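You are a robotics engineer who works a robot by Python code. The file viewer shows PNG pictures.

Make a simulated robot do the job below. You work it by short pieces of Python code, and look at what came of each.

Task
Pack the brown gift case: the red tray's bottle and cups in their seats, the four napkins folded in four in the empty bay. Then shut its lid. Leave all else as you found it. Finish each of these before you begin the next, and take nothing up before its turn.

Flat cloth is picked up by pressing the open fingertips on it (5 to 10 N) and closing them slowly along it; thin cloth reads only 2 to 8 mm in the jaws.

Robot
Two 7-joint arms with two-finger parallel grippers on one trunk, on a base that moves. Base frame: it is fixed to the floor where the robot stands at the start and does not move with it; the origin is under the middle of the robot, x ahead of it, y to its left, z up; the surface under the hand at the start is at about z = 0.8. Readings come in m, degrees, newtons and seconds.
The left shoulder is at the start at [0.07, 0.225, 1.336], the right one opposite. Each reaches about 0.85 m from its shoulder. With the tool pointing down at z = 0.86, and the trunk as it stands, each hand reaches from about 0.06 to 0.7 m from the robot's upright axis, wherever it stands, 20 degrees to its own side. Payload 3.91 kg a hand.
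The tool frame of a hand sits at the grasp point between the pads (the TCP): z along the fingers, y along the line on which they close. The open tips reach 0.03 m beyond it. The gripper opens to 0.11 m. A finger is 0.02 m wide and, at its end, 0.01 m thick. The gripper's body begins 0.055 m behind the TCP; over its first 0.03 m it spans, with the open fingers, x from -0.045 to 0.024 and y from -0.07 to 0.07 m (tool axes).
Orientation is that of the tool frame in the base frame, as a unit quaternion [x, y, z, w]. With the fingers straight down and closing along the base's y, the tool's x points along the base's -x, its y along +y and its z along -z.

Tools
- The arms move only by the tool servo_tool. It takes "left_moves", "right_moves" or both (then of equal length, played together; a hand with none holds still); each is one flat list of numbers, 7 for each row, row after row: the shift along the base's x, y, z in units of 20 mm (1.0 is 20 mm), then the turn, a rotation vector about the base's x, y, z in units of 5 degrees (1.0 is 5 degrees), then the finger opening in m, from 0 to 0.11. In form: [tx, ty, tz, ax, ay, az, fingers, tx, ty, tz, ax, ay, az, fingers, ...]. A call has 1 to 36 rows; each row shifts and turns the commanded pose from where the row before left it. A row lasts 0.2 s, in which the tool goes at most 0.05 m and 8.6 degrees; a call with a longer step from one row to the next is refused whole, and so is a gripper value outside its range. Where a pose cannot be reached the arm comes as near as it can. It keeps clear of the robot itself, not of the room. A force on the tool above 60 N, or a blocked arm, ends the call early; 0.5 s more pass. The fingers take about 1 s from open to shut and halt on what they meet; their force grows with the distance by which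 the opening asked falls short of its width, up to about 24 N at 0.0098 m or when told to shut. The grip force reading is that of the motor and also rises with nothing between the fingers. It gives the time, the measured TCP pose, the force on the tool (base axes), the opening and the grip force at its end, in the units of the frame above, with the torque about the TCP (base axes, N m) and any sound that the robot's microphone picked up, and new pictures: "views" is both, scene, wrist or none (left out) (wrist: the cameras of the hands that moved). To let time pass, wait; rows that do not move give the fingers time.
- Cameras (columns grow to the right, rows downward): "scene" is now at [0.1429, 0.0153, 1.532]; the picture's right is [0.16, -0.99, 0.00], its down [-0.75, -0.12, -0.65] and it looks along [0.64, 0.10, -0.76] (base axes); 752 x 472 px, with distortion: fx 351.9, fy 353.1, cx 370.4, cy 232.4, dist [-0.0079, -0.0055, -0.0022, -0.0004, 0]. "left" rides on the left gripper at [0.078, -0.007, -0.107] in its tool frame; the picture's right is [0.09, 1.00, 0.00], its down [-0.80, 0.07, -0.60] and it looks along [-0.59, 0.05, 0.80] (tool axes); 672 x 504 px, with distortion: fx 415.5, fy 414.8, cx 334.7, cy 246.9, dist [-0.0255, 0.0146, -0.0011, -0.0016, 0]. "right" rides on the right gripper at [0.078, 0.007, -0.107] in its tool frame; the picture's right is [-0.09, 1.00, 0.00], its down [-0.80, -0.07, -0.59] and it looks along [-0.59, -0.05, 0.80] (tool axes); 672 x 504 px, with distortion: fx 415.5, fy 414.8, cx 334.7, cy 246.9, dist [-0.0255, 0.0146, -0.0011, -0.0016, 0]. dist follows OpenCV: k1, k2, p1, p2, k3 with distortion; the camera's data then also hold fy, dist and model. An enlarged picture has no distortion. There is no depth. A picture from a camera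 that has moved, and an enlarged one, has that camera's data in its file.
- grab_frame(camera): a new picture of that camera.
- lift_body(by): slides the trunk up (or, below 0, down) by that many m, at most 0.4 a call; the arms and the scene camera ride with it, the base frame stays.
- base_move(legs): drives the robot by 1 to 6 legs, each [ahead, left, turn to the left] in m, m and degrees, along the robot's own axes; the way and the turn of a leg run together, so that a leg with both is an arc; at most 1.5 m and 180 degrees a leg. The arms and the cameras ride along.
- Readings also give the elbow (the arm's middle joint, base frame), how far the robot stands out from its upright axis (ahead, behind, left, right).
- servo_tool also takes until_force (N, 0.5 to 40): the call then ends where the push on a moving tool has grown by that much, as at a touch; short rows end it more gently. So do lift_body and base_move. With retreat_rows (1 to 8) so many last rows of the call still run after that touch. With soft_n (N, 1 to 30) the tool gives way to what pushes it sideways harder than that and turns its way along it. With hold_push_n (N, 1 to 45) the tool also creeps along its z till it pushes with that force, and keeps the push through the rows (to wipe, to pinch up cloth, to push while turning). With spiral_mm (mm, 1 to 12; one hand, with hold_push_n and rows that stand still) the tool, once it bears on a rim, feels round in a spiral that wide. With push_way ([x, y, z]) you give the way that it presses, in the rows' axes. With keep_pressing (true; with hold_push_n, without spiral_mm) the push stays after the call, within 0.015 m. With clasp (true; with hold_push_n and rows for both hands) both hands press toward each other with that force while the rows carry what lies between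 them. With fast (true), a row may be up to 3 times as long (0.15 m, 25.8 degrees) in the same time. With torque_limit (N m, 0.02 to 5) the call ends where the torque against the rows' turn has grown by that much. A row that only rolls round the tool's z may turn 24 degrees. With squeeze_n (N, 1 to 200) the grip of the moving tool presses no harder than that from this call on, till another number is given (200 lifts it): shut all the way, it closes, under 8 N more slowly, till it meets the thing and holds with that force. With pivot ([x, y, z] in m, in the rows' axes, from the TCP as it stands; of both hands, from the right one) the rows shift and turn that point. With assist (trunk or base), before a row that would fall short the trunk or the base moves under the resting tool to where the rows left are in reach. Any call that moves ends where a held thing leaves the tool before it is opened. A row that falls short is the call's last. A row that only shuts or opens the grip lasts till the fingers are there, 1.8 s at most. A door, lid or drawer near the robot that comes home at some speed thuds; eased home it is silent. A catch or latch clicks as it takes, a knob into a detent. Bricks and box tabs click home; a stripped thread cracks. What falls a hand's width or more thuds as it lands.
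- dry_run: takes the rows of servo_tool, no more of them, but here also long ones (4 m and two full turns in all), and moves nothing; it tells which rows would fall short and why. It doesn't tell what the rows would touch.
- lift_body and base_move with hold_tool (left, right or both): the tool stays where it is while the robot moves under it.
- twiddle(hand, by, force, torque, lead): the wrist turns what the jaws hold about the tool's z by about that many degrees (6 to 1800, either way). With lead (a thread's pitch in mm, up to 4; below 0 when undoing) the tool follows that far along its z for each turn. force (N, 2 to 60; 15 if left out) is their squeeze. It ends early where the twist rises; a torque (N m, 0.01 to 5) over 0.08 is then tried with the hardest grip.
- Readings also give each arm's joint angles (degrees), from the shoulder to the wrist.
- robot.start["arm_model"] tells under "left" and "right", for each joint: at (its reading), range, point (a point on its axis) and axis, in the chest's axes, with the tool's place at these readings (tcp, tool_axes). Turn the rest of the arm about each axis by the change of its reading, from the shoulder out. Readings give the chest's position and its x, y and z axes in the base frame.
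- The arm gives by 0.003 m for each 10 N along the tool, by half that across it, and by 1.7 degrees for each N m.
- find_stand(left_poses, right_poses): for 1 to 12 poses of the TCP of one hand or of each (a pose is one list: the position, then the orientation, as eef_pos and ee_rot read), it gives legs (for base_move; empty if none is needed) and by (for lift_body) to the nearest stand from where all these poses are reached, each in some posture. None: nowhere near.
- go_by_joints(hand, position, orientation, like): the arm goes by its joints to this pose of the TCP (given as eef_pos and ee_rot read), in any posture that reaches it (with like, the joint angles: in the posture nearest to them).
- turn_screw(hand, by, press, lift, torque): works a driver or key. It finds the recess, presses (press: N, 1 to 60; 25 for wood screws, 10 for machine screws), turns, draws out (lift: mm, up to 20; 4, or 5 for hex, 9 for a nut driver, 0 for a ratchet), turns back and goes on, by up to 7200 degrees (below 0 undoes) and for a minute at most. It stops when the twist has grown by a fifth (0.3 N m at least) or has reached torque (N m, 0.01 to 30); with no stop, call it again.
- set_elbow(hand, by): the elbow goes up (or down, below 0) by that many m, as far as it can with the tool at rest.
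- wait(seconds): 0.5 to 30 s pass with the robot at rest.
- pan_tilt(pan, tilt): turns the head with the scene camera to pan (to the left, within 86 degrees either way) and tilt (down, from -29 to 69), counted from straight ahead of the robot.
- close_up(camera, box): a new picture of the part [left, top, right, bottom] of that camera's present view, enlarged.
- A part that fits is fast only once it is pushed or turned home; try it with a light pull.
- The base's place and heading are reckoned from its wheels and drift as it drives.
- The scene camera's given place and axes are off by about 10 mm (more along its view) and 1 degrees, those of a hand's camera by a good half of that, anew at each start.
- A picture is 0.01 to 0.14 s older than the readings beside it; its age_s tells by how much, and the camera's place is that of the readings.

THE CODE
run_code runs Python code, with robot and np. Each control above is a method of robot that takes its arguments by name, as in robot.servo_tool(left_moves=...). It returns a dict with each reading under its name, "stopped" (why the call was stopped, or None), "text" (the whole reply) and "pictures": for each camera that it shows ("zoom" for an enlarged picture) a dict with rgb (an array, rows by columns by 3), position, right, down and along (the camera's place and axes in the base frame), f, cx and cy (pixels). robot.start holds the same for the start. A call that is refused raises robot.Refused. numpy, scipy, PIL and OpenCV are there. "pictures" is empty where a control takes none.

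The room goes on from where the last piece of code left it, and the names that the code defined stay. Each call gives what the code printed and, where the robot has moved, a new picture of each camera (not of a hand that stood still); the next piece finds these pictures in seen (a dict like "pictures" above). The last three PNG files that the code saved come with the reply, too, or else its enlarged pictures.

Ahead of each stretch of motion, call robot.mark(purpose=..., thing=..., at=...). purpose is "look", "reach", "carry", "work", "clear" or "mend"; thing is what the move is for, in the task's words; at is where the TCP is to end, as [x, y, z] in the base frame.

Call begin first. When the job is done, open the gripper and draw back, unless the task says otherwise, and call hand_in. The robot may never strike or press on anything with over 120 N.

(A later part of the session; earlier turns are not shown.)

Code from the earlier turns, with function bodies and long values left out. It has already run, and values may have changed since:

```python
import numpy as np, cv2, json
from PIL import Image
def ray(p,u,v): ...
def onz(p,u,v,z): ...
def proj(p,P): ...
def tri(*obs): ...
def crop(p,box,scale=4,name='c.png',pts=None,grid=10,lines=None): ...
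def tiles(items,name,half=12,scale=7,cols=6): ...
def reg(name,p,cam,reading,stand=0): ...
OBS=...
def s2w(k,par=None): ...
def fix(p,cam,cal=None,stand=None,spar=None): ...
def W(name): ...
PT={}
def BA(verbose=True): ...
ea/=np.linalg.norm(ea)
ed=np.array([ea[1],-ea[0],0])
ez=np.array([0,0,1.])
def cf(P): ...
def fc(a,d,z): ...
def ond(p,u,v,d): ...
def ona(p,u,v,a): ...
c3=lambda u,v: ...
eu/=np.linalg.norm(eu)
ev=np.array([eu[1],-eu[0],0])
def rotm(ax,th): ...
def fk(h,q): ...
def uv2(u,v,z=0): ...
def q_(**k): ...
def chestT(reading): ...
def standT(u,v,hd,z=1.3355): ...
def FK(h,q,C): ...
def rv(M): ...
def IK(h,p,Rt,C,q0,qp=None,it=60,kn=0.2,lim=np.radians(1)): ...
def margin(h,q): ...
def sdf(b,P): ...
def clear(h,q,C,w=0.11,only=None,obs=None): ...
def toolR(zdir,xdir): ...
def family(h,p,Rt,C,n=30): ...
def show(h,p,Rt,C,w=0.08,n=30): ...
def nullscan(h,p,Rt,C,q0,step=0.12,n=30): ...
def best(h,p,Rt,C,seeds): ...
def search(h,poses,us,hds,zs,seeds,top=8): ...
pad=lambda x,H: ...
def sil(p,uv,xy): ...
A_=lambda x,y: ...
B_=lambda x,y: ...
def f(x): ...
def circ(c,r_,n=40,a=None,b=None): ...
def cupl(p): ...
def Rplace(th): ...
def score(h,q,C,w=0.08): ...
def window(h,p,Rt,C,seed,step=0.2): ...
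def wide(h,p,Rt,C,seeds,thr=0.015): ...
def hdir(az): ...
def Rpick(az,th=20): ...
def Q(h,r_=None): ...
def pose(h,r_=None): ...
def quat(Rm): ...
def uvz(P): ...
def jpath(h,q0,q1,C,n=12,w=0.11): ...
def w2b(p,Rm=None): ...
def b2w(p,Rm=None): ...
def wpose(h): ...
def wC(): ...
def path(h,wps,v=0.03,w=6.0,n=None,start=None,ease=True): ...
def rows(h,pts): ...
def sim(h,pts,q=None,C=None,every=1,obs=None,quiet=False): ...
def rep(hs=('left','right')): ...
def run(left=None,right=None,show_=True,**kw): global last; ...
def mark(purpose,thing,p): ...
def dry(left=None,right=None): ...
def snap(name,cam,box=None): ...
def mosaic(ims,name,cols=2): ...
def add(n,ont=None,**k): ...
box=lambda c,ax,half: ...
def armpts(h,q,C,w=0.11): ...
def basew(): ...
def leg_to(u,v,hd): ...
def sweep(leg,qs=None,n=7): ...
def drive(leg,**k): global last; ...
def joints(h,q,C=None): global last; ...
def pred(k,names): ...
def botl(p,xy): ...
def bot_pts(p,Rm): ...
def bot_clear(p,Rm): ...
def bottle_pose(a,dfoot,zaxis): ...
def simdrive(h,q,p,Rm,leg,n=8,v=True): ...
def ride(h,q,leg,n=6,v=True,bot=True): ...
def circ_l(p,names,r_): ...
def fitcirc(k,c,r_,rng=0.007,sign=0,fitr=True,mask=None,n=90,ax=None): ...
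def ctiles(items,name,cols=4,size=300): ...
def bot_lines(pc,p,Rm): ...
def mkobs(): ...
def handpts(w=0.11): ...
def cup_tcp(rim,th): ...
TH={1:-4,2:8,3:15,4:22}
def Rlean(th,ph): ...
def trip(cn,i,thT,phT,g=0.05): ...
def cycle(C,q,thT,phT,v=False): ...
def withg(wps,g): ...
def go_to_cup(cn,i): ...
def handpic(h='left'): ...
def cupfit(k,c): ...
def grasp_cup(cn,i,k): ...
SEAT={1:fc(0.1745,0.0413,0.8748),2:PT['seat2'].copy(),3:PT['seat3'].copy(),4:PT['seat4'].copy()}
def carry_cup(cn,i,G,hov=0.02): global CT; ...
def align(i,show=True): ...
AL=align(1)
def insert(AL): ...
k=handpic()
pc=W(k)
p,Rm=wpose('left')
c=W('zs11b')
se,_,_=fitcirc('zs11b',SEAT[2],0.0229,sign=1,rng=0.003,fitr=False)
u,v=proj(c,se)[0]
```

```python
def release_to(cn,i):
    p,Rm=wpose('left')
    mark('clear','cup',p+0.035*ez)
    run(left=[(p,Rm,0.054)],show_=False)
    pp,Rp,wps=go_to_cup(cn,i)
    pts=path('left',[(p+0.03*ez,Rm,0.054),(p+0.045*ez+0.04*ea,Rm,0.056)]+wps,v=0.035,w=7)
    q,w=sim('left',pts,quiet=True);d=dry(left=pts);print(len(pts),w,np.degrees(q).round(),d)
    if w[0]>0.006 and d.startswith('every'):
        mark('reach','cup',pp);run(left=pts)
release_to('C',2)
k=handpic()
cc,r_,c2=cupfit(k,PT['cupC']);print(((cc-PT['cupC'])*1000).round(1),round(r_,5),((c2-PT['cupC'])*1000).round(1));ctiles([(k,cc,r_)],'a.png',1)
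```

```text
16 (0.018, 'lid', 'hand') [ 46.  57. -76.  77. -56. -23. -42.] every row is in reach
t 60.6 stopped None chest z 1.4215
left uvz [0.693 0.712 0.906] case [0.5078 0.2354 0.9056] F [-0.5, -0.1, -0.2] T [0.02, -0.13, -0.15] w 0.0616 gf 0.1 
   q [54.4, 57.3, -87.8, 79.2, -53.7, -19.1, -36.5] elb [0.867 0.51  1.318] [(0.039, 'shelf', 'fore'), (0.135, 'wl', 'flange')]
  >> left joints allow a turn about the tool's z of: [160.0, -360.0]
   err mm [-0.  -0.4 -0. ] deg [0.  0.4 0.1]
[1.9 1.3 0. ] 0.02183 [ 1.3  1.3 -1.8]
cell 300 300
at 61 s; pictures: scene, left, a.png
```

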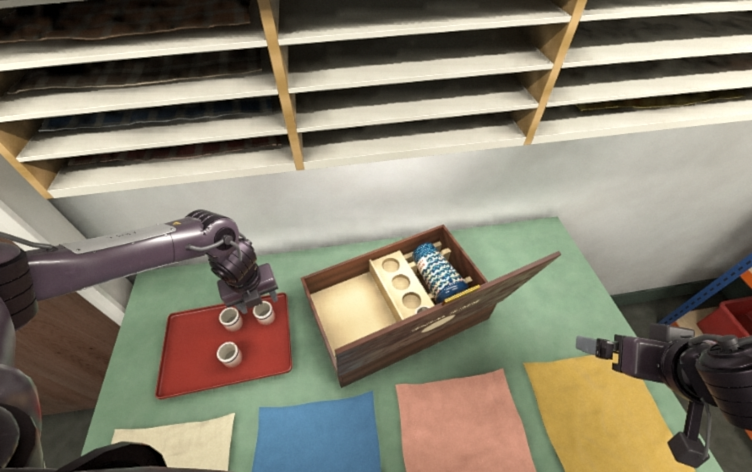

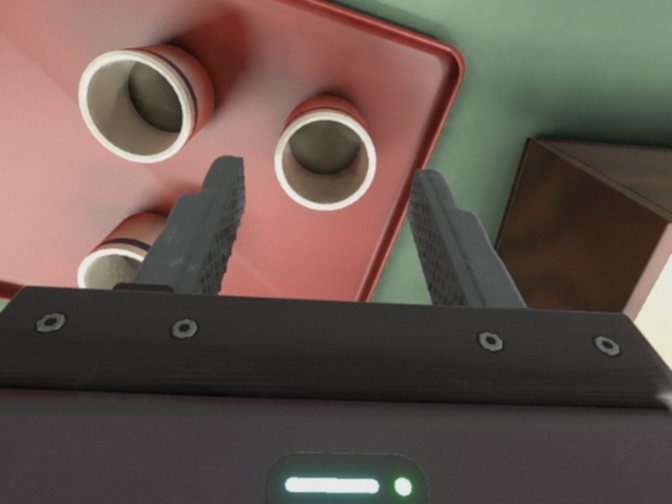

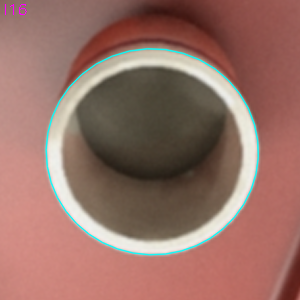

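```python
mark('reach','cup',wpose('left')[0]-0.04*ez)
last=robot.set_elbow(hand='left',by=-0.055);rep(['left'])
k=handpic()
G=grasp_cup('C',2,k);ctiles([G[:3]],'a.png',1,400)
if 0.04<last['left_width']<0.046:
    carry_cup('C',2,G)
    AL=align(2)
```

```text
t 62.0 stopped None chest z 1.4214
left uvz [0.693 0.711 0.905] case [0.5078 0.235  0.9051] F [-1.0, -0.1, -0.2] T [0.04, -0.13, -0.14] w 0.0616 gf 0.1 
   q [32.0, 53.7, -53.2, 77.1, -61.6, -31.3, -48.8] elb [0.871 0.474 1.266] [(0.084, 'shelf', 'fore'), (0.134, 'wl', 'flange')]
cup offset [ 2.   1.6 -0.7]
t 64.7 stopped None chest z 1.4214
left uvz [0.695 0.713 0.866] case [0.51   0.2374 0.8657] F [-0.3, -1.2, 0.1] T [0.14, -0.07, 0.08] w 0.0423 gf 14.8 
   q [31.0, 50.3, -55.7, 70.3, -54.5, -30.3, -54.2] elb [0.859 0.474 1.252] [(0.105, 'shelf', 'fore'), (0.108, 'wl', 'flange')]
  >> left_mean force: [-0.45, -1.02, -0.16]
  >> right_mean force: [-0.22, -0.96, -0.57]
  >> left joints allow a turn about the tool's z of: [160.0, -360.0]
   err mm [0.2 0.  0.7] deg [-0.  -0.   0.1]
rim in tool [ 0.0007 -0.0006  0.0151] 0.021936889383516553 [ 0.0003 -0.0006  0.0157]
cell 400 400
19 (0.029, 'wl', 'hand') (0.008, 'block') [ 54.   1. -60.  44. -72. -51. -29.] every row is in reach
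t 69.6 stopped None chest z 1.4213
left uvz [0.333 0.666 0.952] case [0.1741 0.0939 0.9525] F [0.0, -0.2, -1.3] T [0.07, -0.07, 0.06] w 0.0423 gf 14.1 
   q [53.1, 2.2, -60.4, 46.9, -73.3, -51.6, -27.0] elb [0.601 0.514 1.249] [(0.064, 'lid', 'flange'), (0.066, 'tab', 'wrist')]
  >> left joints allow a turn about the tool's z of: [200.0, -280.0]
   err mm [-0.7  0.2 -0.5] deg [-0.1 -0.4  0.1]
rim moved mm [0.1 0.  0. ] seat vs model [1.9 0.1 0. ] seat - cup bottom (a,d,z) [  1.9   0.3 -19.5]
at 70 s; pictures: scene, left, a.png
```

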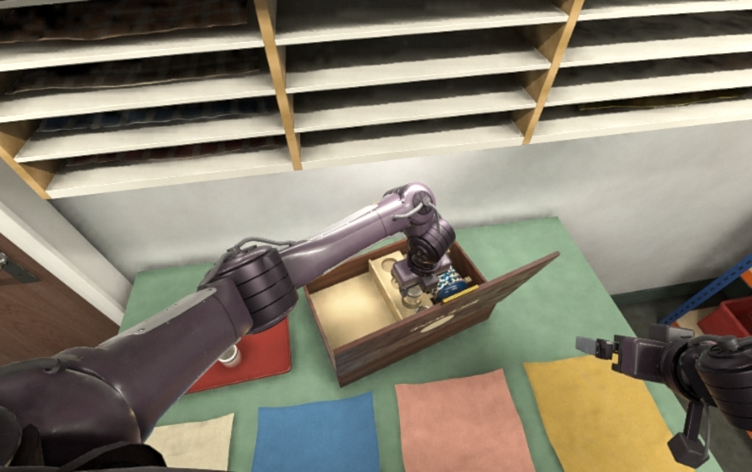

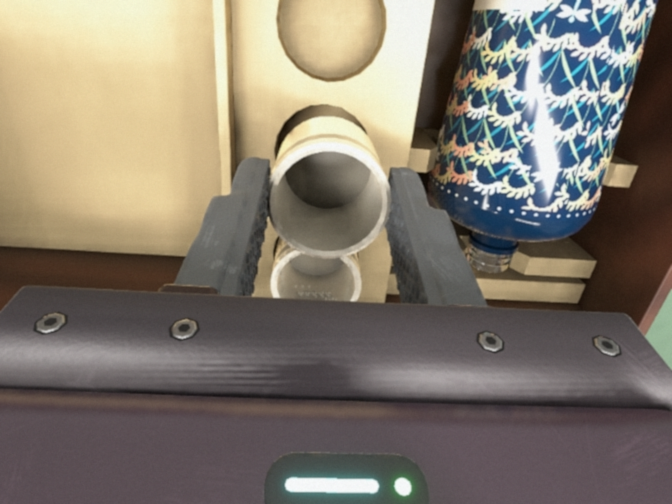

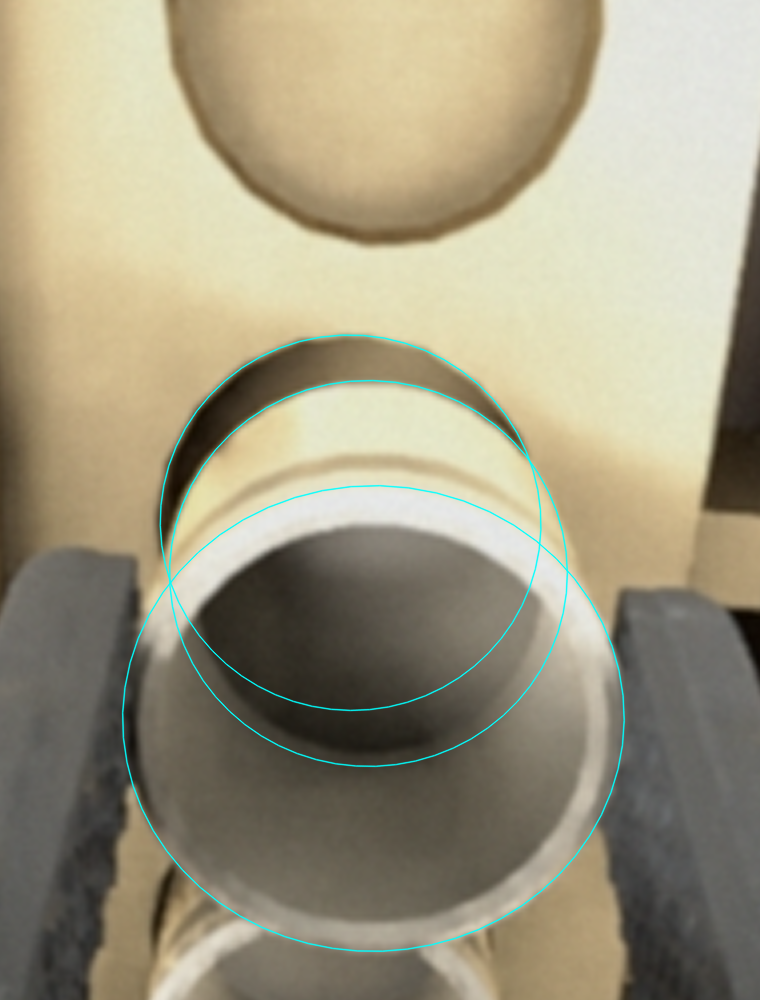

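```python
def insert(AL):
    k,se,bot,p,Rm=AL;bt=Rm.T@(bot-p);top=se-CT['R']@bt;dz=p[2]-top[2];lat=(p-top)*[1,1,0]
    goal=top-0.0148*ez
    pts=[(top+lat*0.4+dz*0.75*ez,CT['R'],0),(top+dz*0.45*ez,CT['R'],0)]+[(top+z_*ez,CT['R'],0) for z_ in np.arange(dz*0.45-0.004,-0.021,-0.004)]
    mark('carry','cup',goal)
    run(left=pts,until_force=6)
    e=wpose('left')[0]-goal;print('above seated mm',(e*1000).round(1))
    return e[2]
e=insert(AL)
if e<0.003:
    Image.fromarray(W(handpic())['rgb']).save('b.png')
    release_to('A',3)
    k=handpic()
    cc,r_,c2=cupfit(k,PT['cupA']);print(((cc-PT['cupA'])*1000).round(1),round(r_,5),((c2-PT['cupA'])*1000).round(1));ctiles([(k,cc,r_)],'a.png',1)
```

```text
t 72.1 stopped stopped in row 9 (left hand): the force on the tool changed by as much as was asked; the commanded pose now lies on the row's line, as far along as the tool got chest z 1.4213
left uvz [0.334 0.667 0.92 ] case [0.1746 0.0955 0.9197] F [0.6, -0.5, 0.4] T [0.04, 0.0, -0.07] w 0.0423 gf 14.3 
   q [52.3, 0.6, -63.1, 41.0, -65.9, -48.7, -33.2] elb [0.594 0.508 1.245] [(0.059, 'lid', 'flange'), (0.074, 'tab', 'wrist')]
  >> left joints allow a turn about the tool's z of: [190.0, -230.0]
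  >> stopped in row 9 (left hand): the force on the tool changed by as much as was asked; the commanded pose now lies on the row's line, as far along as the tool got
   err mm [ 0.7 -1.4  5.9] deg [ 0.2 -0.   0.1]
above seated mm [ 0.7 -1.4  1.5]
17 (0.021, 'wl', 'hand') [ 14.  76. -58. 102. -38. -33. -46.] every row is in reach
t 77.3 stopped None chest z 1.4214
left uvz [0.767 0.615 0.907] case [0.6056 0.1627 0.907 ] F [-0.2, -0.1, 0.7] T [0.0, 0.0, -0.04] w 0.0605 gf 0.2 
   q [14.0, 76.3, -57.9, 102.9, -38.0, -32.8, -45.5] elb [0.951 0.42  1.339] [(0.104, 'shelf', 'fore'), (0.199, 'table', 'flange')]
  >> left joints allow a turn about the tool's z of: [130.0, -350.0]
   err mm [0.9 0.2 1. ] deg [-0.1  0.3 -0.4]
[2.1 1.6 0. ] 0.02188 [ 1.8  1.6 -1.4]
cell 300 300
at 77 s; pictures: scene, left, b.png, a.png
```

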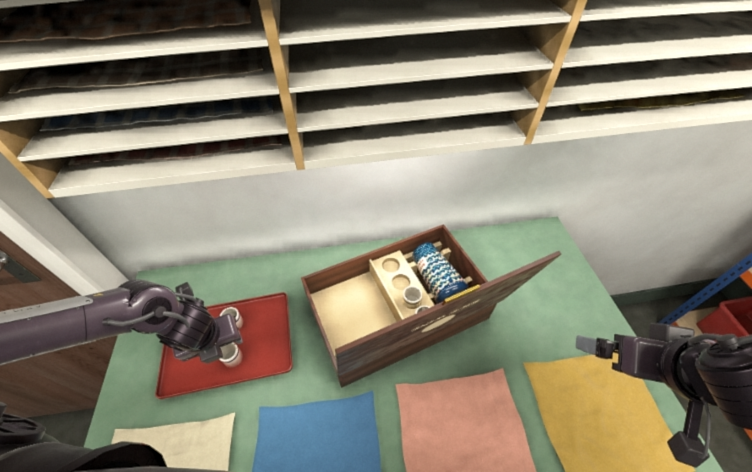

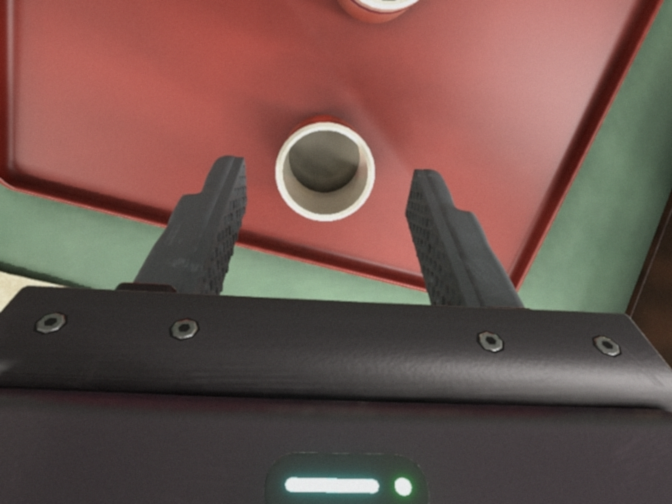

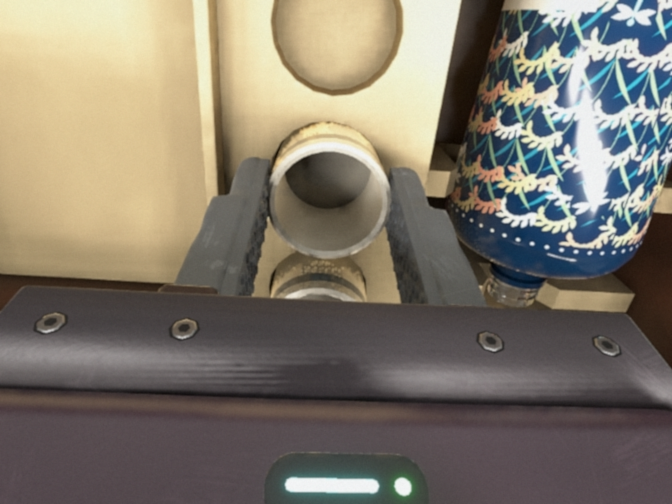

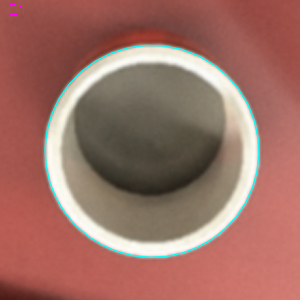

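```python
SEAT[3]=SEAT[3]+0.0013*ea;SEAT[4]=SEAT[4]+0.0013*ea
G=grasp_cup('A',3,k)
if 0.04<last['left_width']<0.046:
    carry_cup('A',3,G)
    AL=align(3)
    s4,r4,_=fitcirc(AL[0],SEAT[4],0.0229,sign=1,rng=0.004,fitr=False);print('seat4 vs model',((cf(s4)-cf(SEAT[4]))*1000).round(1),r4)
```

```text
cup offset [ 1.9  1.6 -0.7]
t 79.9 stopped None chest z 1.4214
left uvz [0.768 0.616 0.865] case [0.6062 0.163  0.8652] F [-1.3, -1.3, 0.3] T [0.32, -0.22, -0.02] w 0.0427 gf 14.0 
   q [12.9, 70.4, -59.9, 95.4, -32.9, -33.2, -50.4] elb [0.939 0.42  1.31 ] [(0.127, 'shelf', 'fore'), (0.157, 'table', 'flange')]
  >> left_mean force: [-1.31, -0.75, 0.17]
  >> right_mean force: [0.66, -0.1, -0.28]
  >> left joints allow a turn about the tool's z of: [130.0, -350.0]
   err mm [-0.8 -0.8 -0.1] deg [0.2 0.  0.1]
rim in tool [ 0.0021 -0.0008  0.0155] 0.021909520683493944 [ 0.0016 -0.0008  0.0163]
21 (0.03, 'wl', 'hand') (0.008, 'block') [ 55.   2. -60.  40. -63. -54. -40.] every row is in reach
t 85.3 stopped None chest z 1.4214
left uvz [0.35  0.717 0.951] case [0.1762 0.1472 0.9514] F [-0.7, 0.4, -1.0] T [-0.1, -0.13, -0.06] w 0.0423 gf 14.0 
   q [53.7, 3.4, -59.6, 43.7, -64.1, -55.6, -38.0] elb [0.606 0.519 1.252] [(0.074, 'shelf', 'fore'), (0.092, 'lid', 'fore')]
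  >> left joints allow a turn about the tool's z of: [190.0, -260.0]
   err mm [-0.2  0.7 -1.3] deg [ 0.  -0.1 -0.1]
rim moved mm [0.2 0.2 0.1] seat vs model [0.4 0.2 0. ] seat - cup bottom (a,d,z) [ -0.2   0.2 -18.7]
seat4 vs model [ 0.6 -0.1  0. ] 0.0229
at 85 s; pictures: scene, left, a.png
```

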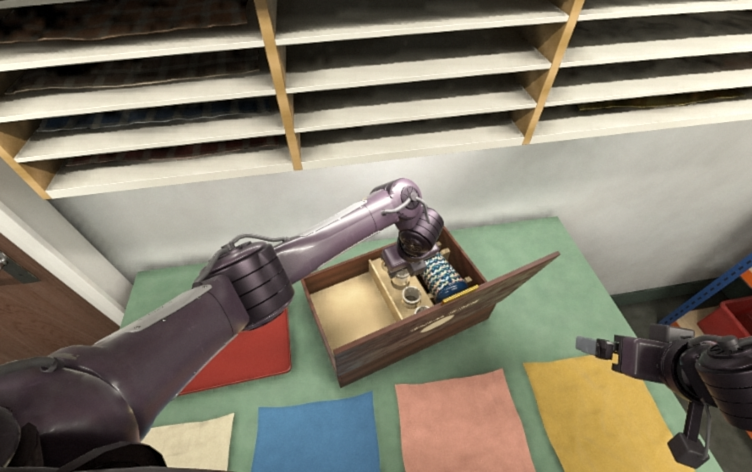

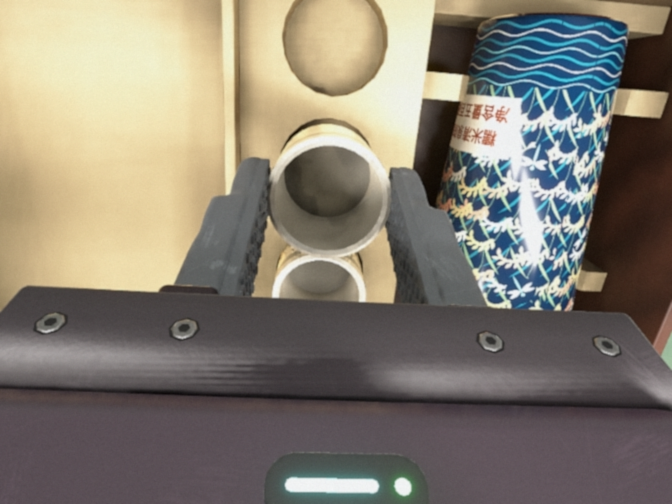

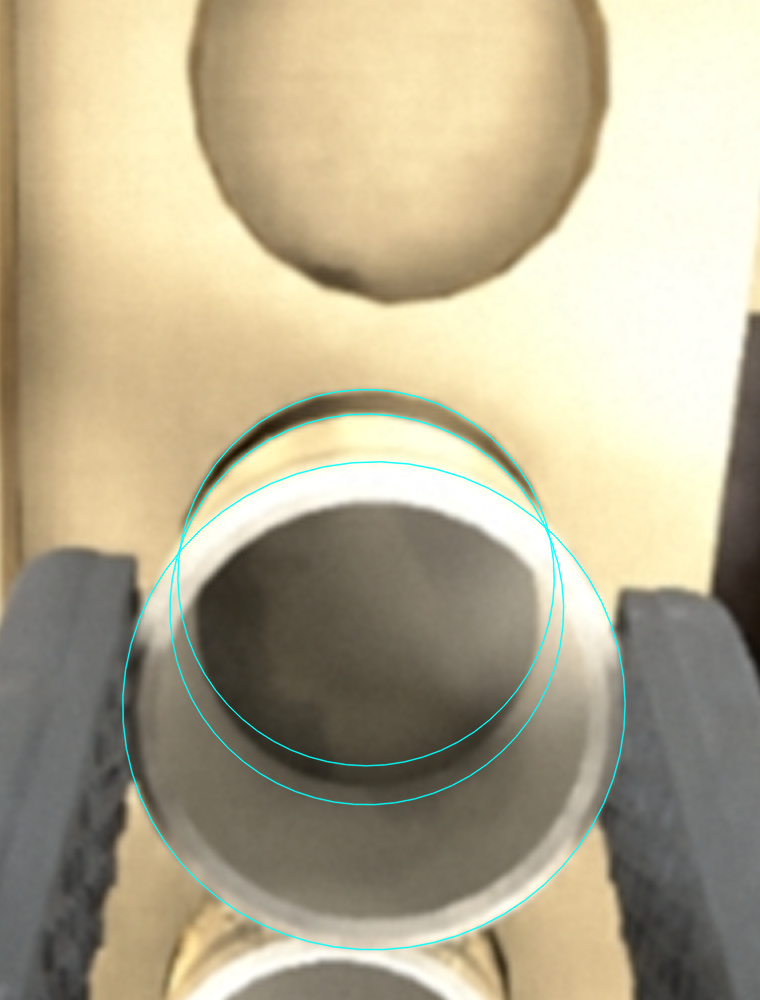

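```python
for th in (15,18,22):
    p_,R_=cup_tcp(SEAT[4]+0.028*ez,th);q,e=IK('left',p_,R_,wC(),Q('left'));print(th,np.degrees(q).round(),round(e,4),clear('left',q,wC(),0.054)[:2])
e=insert(AL)
```

```text
15 [ 60.  -6. -60.  12. -46. -43. -62.] 0.0 [(0.019, 'wf', 'hand'), (0.059, 'shelf', 'fore')]
18 [ 58.  -3. -64.  20. -46. -46. -57.] 0.0 [(0.019, 'wf', 'hand'), (0.066, 'shelf', 'upper')]
22 [ 56.  -1. -67.  27. -45. -49. -53.] 0.0 [(0.018, 'wf', 'hand'), (0.072, 'shelf', 'upper')]
t 87.7 stopped stopped in row 9 (left hand): the force on the tool changed by as much as was asked; the commanded pose now lies on the row's line, as far along as the tool got chest z 1.4213
left uvz [0.349 0.718 0.919] case [0.1748 0.148  0.9193] F [-0.6, -0.8, 0.1] T [0.08, -0.06, -0.04] w 0.0423 gf 13.7 
   q [53.0, 1.5, -63.0, 37.8, -56.3, -52.0, -43.4] elb [0.597 0.513 1.248] [(0.079, 'lid', 'fore'), (0.082, 'shelf', 'upper')]
  >> left joints allow a turn about the tool's z of: [190.0, -220.0]
  >> stopped in row 9 (left hand): the force on the tool changed by as much as was asked; the commanded pose now lies on the row's line, as far along as the tool got
   err mm [ 0.3 -1.3  6.2] deg [-0.1 -0.1 -0.1]
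above seated mm [ 0.3 -1.3  1.4]
at 88 s; pictures: scene, left
```

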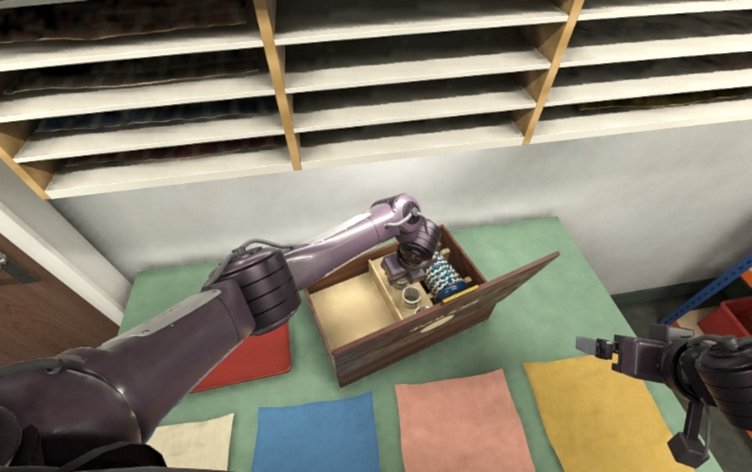

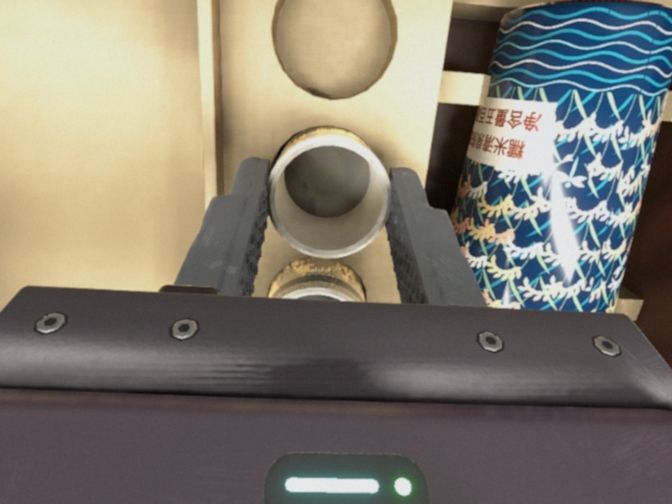

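```python
TH[4]=20
release_to('D',4)
k=handpic()
cc,r_,c2=cupfit(k,PT['cupD']);print(((cc-PT['cupD'])*1000).round(1),round(r_,5),((c2-PT['cupD'])*1000).round(1));ctiles([(k,cc,r_)],'a.png',1)
```

```text
17 (0.022, 'wl', 'hand') [ 26.  69. -62.  88. -39. -31. -52.] every row is in reach
t 92.9 stopped None chest z 1.4214
left uvz [0.772 0.703 0.906] case [0.5861 0.2485 0.9063] F [-0.9, -0.3, -1.0] T [0.09, -0.26, -0.11] w 0.0605 gf 0.0 
   q [24.5, 69.2, -60.2, 89.1, -38.8, -31.3, -52.0] elb [0.929 0.442 1.314] [(0.087, 'shelf', 'fore'), (0.189, 'wl', 'flange')]
  >> left joints allow a turn about the tool's z of: [130.0, -360.0]
   err mm [ 0.2 -0.2  0.3] deg [-0.3  0.2 -0. ]
[1.5 1.4 0. ] 0.0219 [ 1.3  1.4 -1.2]
cell 300 300
at 93 s; pictures: scene, left, a.png
```

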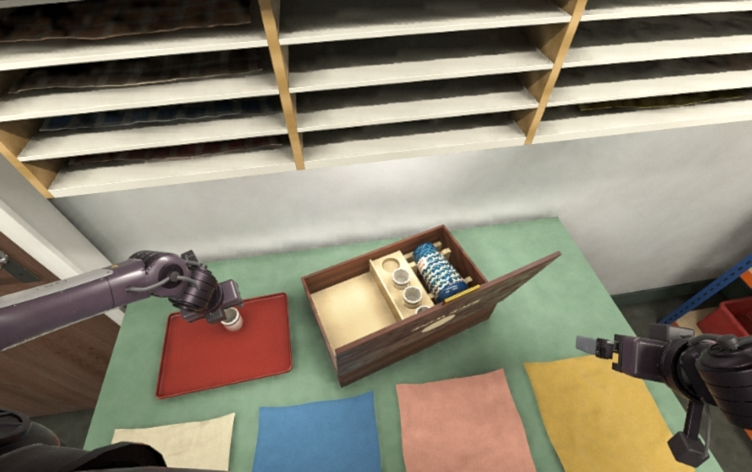

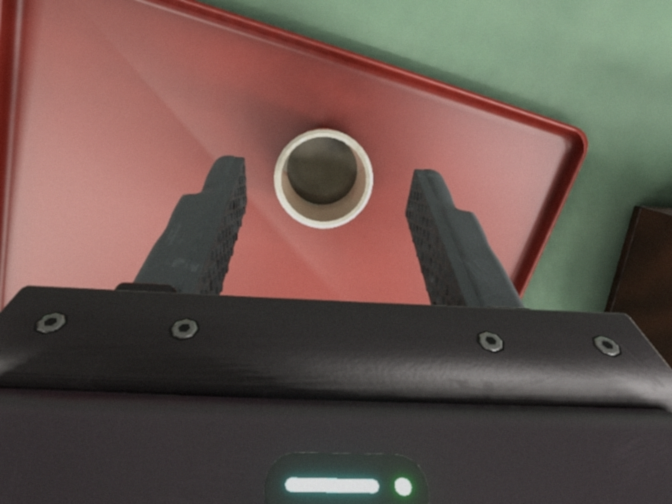

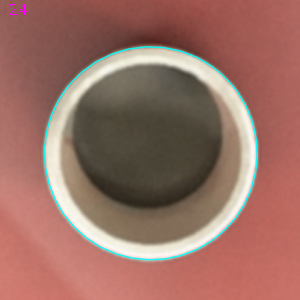

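```python
G=grasp_cup('D',4,k)
if 0.04<last['left_width']<0.046:
    carry_cup('D',4,G)
    AL=align(4)
    pc=W(AL[0]);print(proj(pc,PT['blk_fr']))
    crop(pc,(190,20,480,310),3.5,'b.png',grid=10,pts=proj(pc,PT['blk_fr']))
```

```text
cup offset [ 1.4  1.4 -0.6]
t 95.8 stopped None chest z 1.4214
left uvz [0.774 0.704 0.866] case [0.5876 0.25   0.8664] F [-0.2, -0.2, 2.1] T [0.05, -0.22, -0.08] w 0.0423 gf 13.7 
   q [23.5, 64.1, -62.4, 81.7, -33.3, -30.9, -56.6] elb [0.915 0.444 1.29 ] [(0.109, 'shelf', 'fore'), (0.154, 'table', 'flange')]
  >> left_mean force: [-1.12, -0.34, -0.1]
  >> right_mean force: [0.2, -0.59, -0.59]
  >> left joints allow a turn about the tool's z of: [130.0, -360.0]
   err mm [ 0.5 -0.3  1. ] deg [ 0.2 -0.1  0.1]
rim in tool [ 0.0017 -0.0008  0.0172] 0.021930388171464747 [ 0.0013 -0.0007  0.0179]
21 (0.027, 'wf', 'hand') (0.006, 'wf') [ 57.   1. -61.  33. -52. -53. -51.] every row is in reach
t 101.1 stopped None chest z 1.4215
left uvz [0.365 0.769 0.953] case [0.1767 0.2019 0.9527] F [-0.1, -0.9, -0.4] T [0.15, 0.07, 0.02] w 0.0423 gf 14.0 
   q [56.5, 3.3, -61.4, 36.8, -54.3, -54.1, -48.4] elb [0.602 0.526 1.264] [(0.062, 'shelf', 'fore'), (0.105, 'lid', 'fore')]
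  >> left joints allow a turn about the tool's z of: [180.0, -240.0]
   err mm [ 0.3  1.2 -1.1] deg [-0.   0.1  0.1]
rim moved mm [ 0.3 -0.2  0.1] seat vs model [-2.6  4.1  0. ] seat - cup bottom (a,d,z) [ -3.9   3.8 -18.9]
[[422.3414 118.5597]]
at 101 s; pictures: scene, left, a.png, b.png
```

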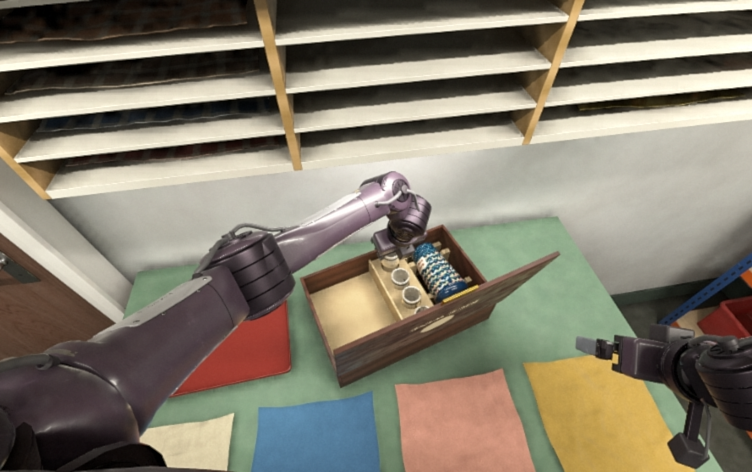

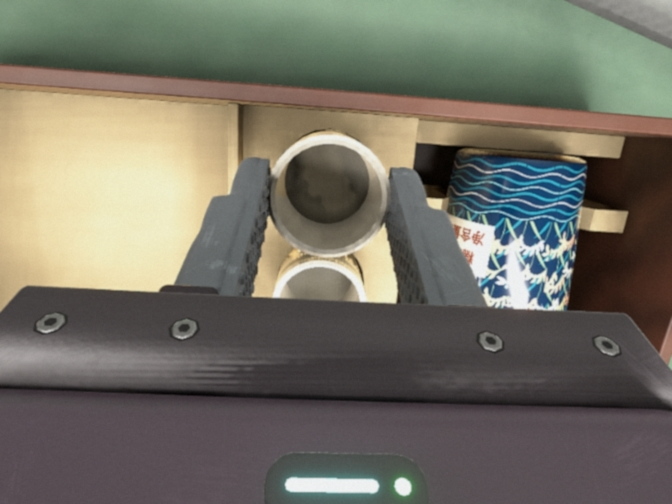

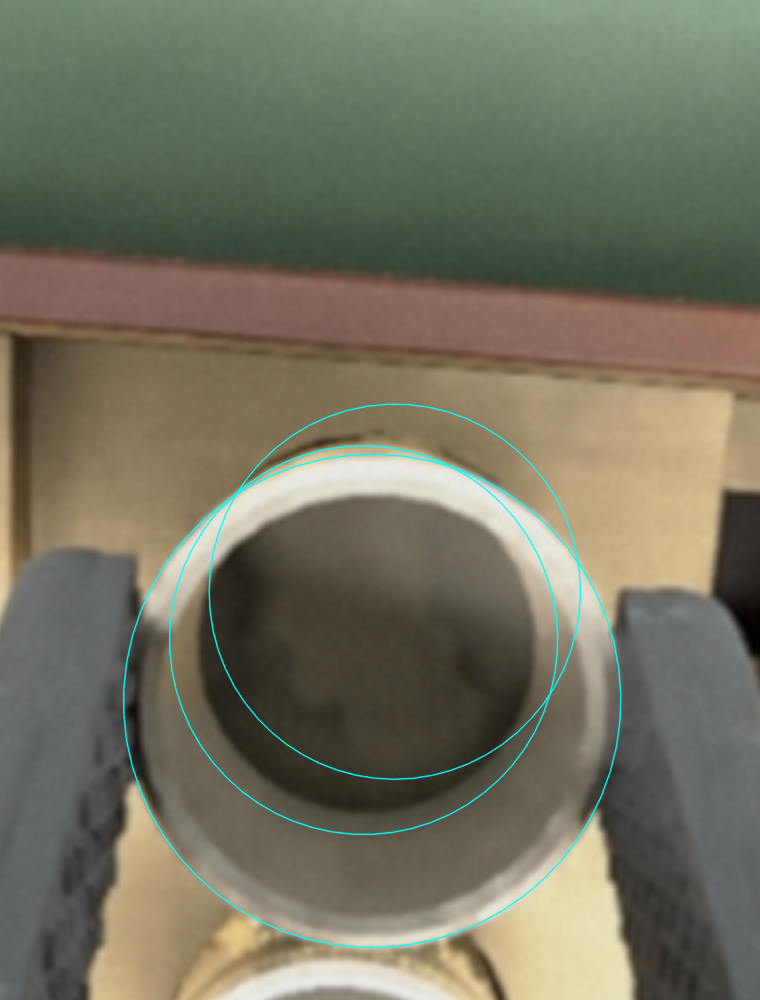

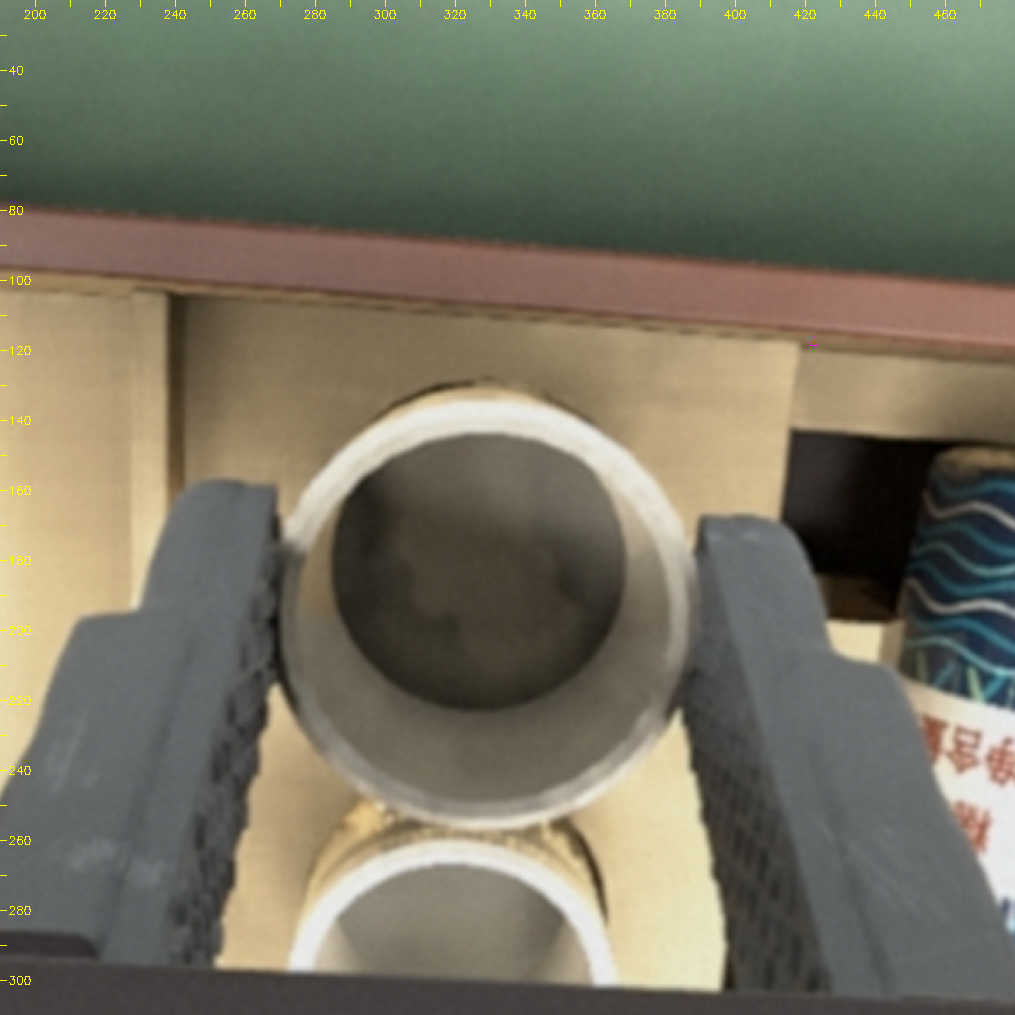

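```python
pc=W(AL[0]);zb_=0.8748;l11=W('l11')
ref=cf(onz(l11,*OBS['seat4']['l11'],zb_))-cf(onz(l11,456,11.5,zb_));print('seat - corner',ref)
cor=cf(onz(pc,418,118,zb_));print('corner',cor,'edge',cf(onz(pc,413.3,165,zb_)),cf(onz(pc,397,300,zb_)),'divider foot',cf(onz(pc,243,110,zb_)),cf(onz(pc,243,160,zb_)))
print('far rim',cf(onz(pc,327,128.7,zb_)),'from corner',cor+ref,'model',cf(SEAT[4]),'cup bottom',cf(AL[2]))
se=fc(cor[0]+ref[0],0.5*(cor[1]+ref[1]+cf(onz(pc,327,128.7,zb_))[1]-0.0229),zb_);print(cf(se)-cf(AL[2]))
crop(pc,(260,100,400,200),7,'a.png',grid=0,lines=[proj(pc,circ(se,0.0229,80))])
```

```text
seat - corner [ 0.0418 -0.0316  0.    ]
corner [0.135  0.2406 0.8748] edge [0.1345 0.2182 0.8748] [0.134  0.1453 0.8748] divider foot [0.2184 0.2379 0.8748] [0.2181 0.2146 0.8748]
far rim [0.1784 0.2323 0.8748] from corner [0.1768 0.209  0.8748] model [0.1763 0.2092 0.8748] cup bottom [0.1776 0.2095 0.8937]
[-0.0008 -0.0003 -0.0189]
at 101 s; pictures: a.png
```

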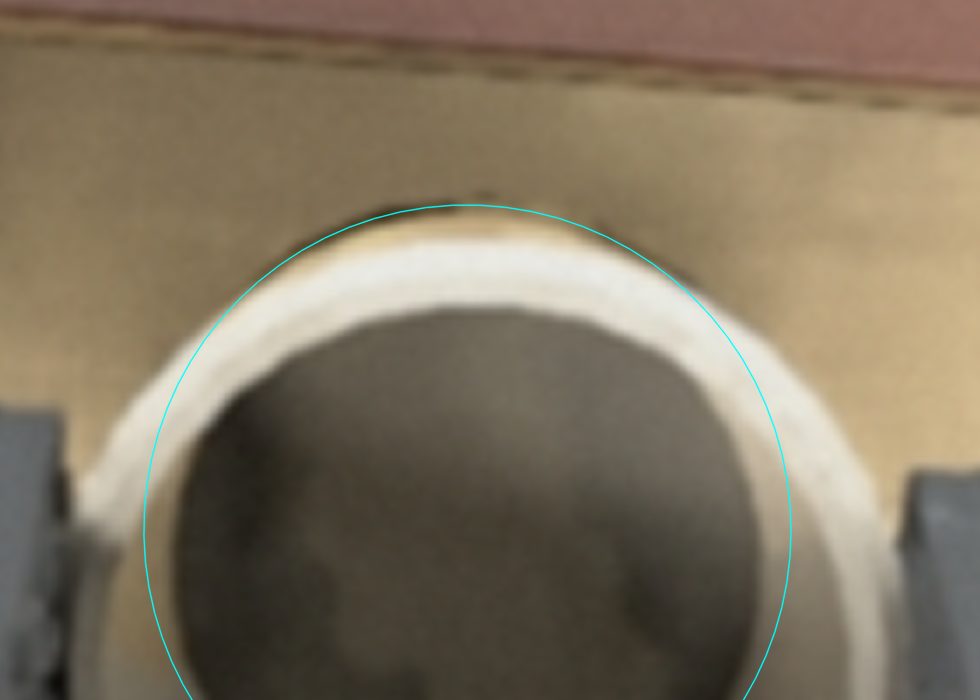

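```python
AL=(AL[0],se+0.0005*ea+0.0002*ed)+AL[2:]
e=insert(AL)
```

```text
t 103.6 stopped stopped in row 9 (left hand): the force on the tool changed by as much as was asked; the commanded pose now lies on the row's line, as far along as the tool got chest z 1.4214
left uvz [0.364 0.769 0.92 ] case [0.1755 0.2013 0.9205] F [-0.6, -0.6, 0.4] T [0.18, -0.11, -0.01] w 0.0423 gf 14.5 
   q [55.9, -0.2, -64.1, 28.7, -46.8, -50.0, -53.9] elb [0.585 0.516 1.261] [(0.071, 'shelf', 'upper'), (0.089, 'lid', 'fore')]
  >> left joints allow a turn about the tool's z of: [180.0, -210.0]
  >> stopped in row 9 (left hand): the force on the tool changed by as much as was asked; the commanded pose now lies on the row's line, as far along as the tool got
   err mm [-0.5 -0.8  6.2] deg [-0.   0.1  0.1]
above seated mm [-0.5 -0.8  1.5]
at 104 s; pictures: scene, left
```

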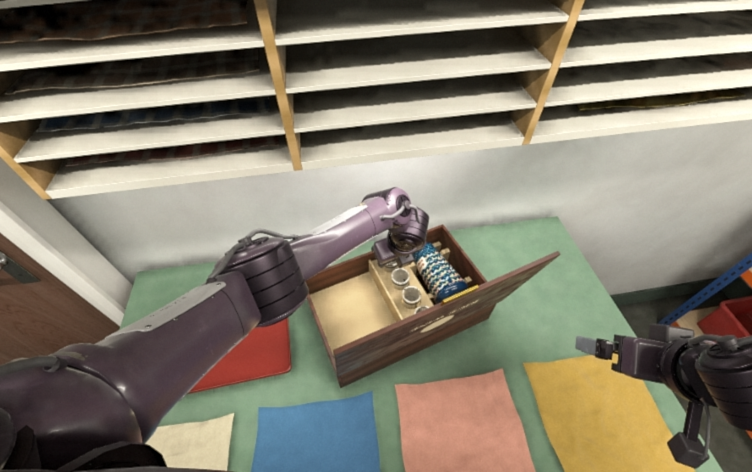

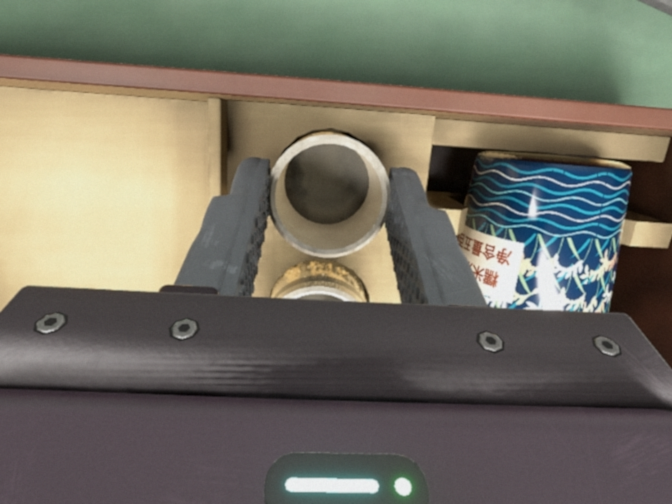

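```python
for n in ('yel_fl','yel_fr','pink_fl','pink_fr','blue_fl','blue_fr','blue_nl','cream_fr','cream_nl','cream_nr'): print(n,uvz(PT[n]))
def topview(k,u0,u1,v0,v1,z_=0.805,ppm=2000):
    p=W(k);U,V=np.meshgrid(np.linspace(u1,u0,int((u1-u0)*ppm)),np.linspace(v1,v0,int((v1-v0)*ppm)))
    P=U.reshape(-1,1)*eu+V.reshape(-1,1)*ev+z_*ez;uv=proj(p,P).astype(np.float32);uv[((P-p['position'])@p['along'])<0.02]=-10
    o=cv2.remap(np.ascontiguousarray(p['rgb']),uv[:,0].reshape(U.shape),uv[:,1].reshape(U.shape),cv2.INTER_CUBIC)
    for u in np.arange(np.ceil(u0/0.05)*0.05,u1,0.05):
        x=int((u1-u)*ppm);cv2.line(o,(x,0),(x,8),(255,0,255),1);cv2.putText(o,'%.2f'%u,(x-16,20),0,0.4,(255,0,255),1)
    for v in np.arange(np.ceil(v0/0.05)*0.05,v1,0.05):
        y=int((v1-v)*ppm);cv2.line(o,(0,y),(8,y),(255,0,255),1);cv2.putText(o,'%.2f'%v,(10,y+4),0,0.4,(255,0,255),1)
    return o
Image.fromarray(topview('s0',-0.2,1.06,0.2,0.56,ppm=1200)).save('a.png')
Image.fromarray(topview('l3',0.42,1.04,0.22,0.54,ppm=2400)).save('b.png')
def Rfold(h,tilt):
    t=np.radians(tilt);return toolR(-ez*np.cos(t)+ev*np.sin(t),eu if h=='left' else -eu)
def fold_poses(h,uc):
    s_=1 if h=='left' else -1;u=uc+s_*0.095
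    return [(uv2(u,0.378,0.835),Rfold(h,0)),(uv2(u,0.385,0.95),Rfold(h,10)),(uv2(u,0.265,0.84),Rfold(h,30))]
seedn=[-10,20,0,80,0,-60,90]
def bestq(h,p,Rt,C,seeds):
    b=(-99,None)
    for s_ in seeds:
        for q in nullscan(h,p,Rt,C,np.radians(s_),step=0.2,n=12):
            m=margin(h,q).min()
            if m>b[0] and clear(h,q,C,0.05,'arm')[0][0]>0.02: b=(m,q)
    return b
for stn in ((0.55,0.09,-12,1.42),(0.55,0.06,-5,1.42),(0.58,0.0,0,1.42),(0.58,0.0,0,1.34)):
    C=standT(*stn);print(stn)
    for nm,uc in (('pink',0.282),('blue',0.58),('cream',0.88)):
        for h in ('left','right'):
            print('  ',nm,h,[(round(b[0]),None if b[1] is None else np.degrees(b[1]).round().astype(int).tolist()) for b in (bestq(h,p,Rt,C,[seedn,[-10,20,0,80,0,-60,-90]]) for p,Rt in fold_poses(h,uc))])
```

```text
yel_fl [0.104 0.505 0.804]
yel_fr [-0.144  0.501  0.809]
pink_fl [0.404 0.505 0.806]
pink_fr [0.155 0.501 0.806]
blue_fl [0.704 0.505 0.803]
blue_fr [0.455 0.5   0.805]
blue_nl [0.709 0.254 0.804]
cream_fr [0.754 0.501 0.806]
cream_nl [1.008 0.253 0.806]
cream_nr [0.76  0.248 0.807]
(0.55, 0.09, -12, 1.42)
   pink left [(18, [21, -5, -62, 59, -46, -68, 27]), (23, [11, 0, -64, 90, 1, -92, -16]), (17, [23, -6, -112, 70, 8, -84, 24])]
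   pink right [(35, [-10, 14, 7, 85, -49, -71, -59]), (13, [-10, -10, 32, 109, -66, -86, -69]), (40, [-21, 69, -55, 104, 16, -21, -31])]
   blue left [(42, [-21, 27, -21, 101, -42, -66, -9]), (20, [31, 57, -78, 124, -64, -55, 62]), (28, [-38, 32, -56, 104, 54, -31, -59])]
   blue right [(35, [6, 12, -49, 83, -45, -73, -9]), (28, [-5, 17, -51, 111, 1, -87, -49]), (37, [-27, 20, -63, 98, 47, -34, -80])]
   cream left [(53, [-13, 80, -50, 91, -27, -11, 10]), (14, [-48, 27, 43, 110, -70, -39, -27]), (36, [-28, 75, -78, 93, 48, -15, -5])]
   cream right [(-99, None), (-99, None), (-99, None)]
(0.55, 0.06, -5, 1.42)
   pink left [(10, [21, -13, -59, 51, -36, -69, 8]), (17, [13, -6, -63, 82, -2, -90, -20]), (15, [23, -8, -111, 67, 15, -79, 11])]
   pink right [(41, [49, 58, -100, 86, -43, -18, 18]), (33, [30, 75, -67, 111, -49, -27, 16]), (41, [12, 73, -98, 103, 28, -25, -15])]
   blue left [(42, [-13, 19, -21, 94, -42, -71, -20]), (26, [68, 44, -113, 118, -57, -41, 71]), (36, [-30, 34, -58, 104, 48, -37, -60])]
   blue right [(36, [4, 13, -42, 83, -46, -72, -8]), (28, [-7, 16, -43, 111, 0, -87, -50]), (37, [-28, 18, -57, 98, 47, -35, -79])]
   cream left [(50, [39, 73, -97, 86, -33, -9, 13]), (34, [52, 94, -101, 110, -32, -15, 13]), (48, [-16, 79, -78, 96, 35, -15, -7])]
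   cream right [(-99, None), (-99, None), (-99, None)]
(0.58, 0.0, 0, 1.42)
   pink left [(-99, None), (4, [23, -19, -58, 61, -19, -83, -12]), (7, [22, -16, -104, 54, 12, -71, 2])]
   pink right [(40, [50, 58, -98, 76, -44, -10, 15]), (40, [67, 77, -107, 102, -43, -16, 19]), (45, [19, 76, -100, 99, 22, -22, -6])]
   blue left [(35, [5, 12, -29, 79, -47, -72, -15]), (29, [-5, 8, -18, 105, -50, -86, -20]), (44, [17, 38, -101, 100, 40, -59, -26])]
   blue right [(35, [5, 12, -29, 79, -47, -72, -15]), (29, [-5, 8, -19, 104, -50, -86, -20]), (44, [17, 37, -101, 100, 40, -59, -26])]
   cream left [(41, [49, 59, -98, 76, -43, -9, 15]), (40, [67, 77, -107, 102, -43, -16, 19]), (46, [19, 76, -100, 98, 22, -21, -6])]
   cream right [(-99, None), (4, [24, -19, -58, 60, -18, -83, -12]), (6, [21, -17, -104, 53, 15, -71, -1])]
(0.58, 0.0, 0, 1.34)
   pink left [(-99, None), (4, [22, -19, -59, 74, 5, -96, -34]), (12, [27, -11, -101, 74, 7, -85, 4])]
   pink right [(34, [68, 67, -111, 92, -50, -9, 22]), (27, [80, 84, -106, 112, -57, -14, 23]), (29, [-30, 90, -47, 115, 18, -24, -7])]
   blue left [(26, [76, 23, -121, 94, -54, -15, 69]), (15, [-7, 9, -26, 119, 1, -100, -63]), (29, [-18, 31, -62, 115, 55, -53, -76])]
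   blue right [(26, [72, 25, -115, 93, -58, -18, 66]), (15, [-7, 9, -27, 118, 0, -100, -62]), (29, [-21, 29, -60, 115, 55, -52, -79])]
   cream left [(35, [68, 67, -111, 91, -49, -9, 22]), (27, [80, 85, -106, 111, -57, -14, 23]), (29, [35, 90, -111, 115, 18, -23, -7])]
   cream right [(-99, None), (3, [22, -20, -58, 73, 1, -96, -31]), (11, [27, -12, -101, 73, 5, -85, 6])]
at 104 s; pictures: a.png, b.png
```

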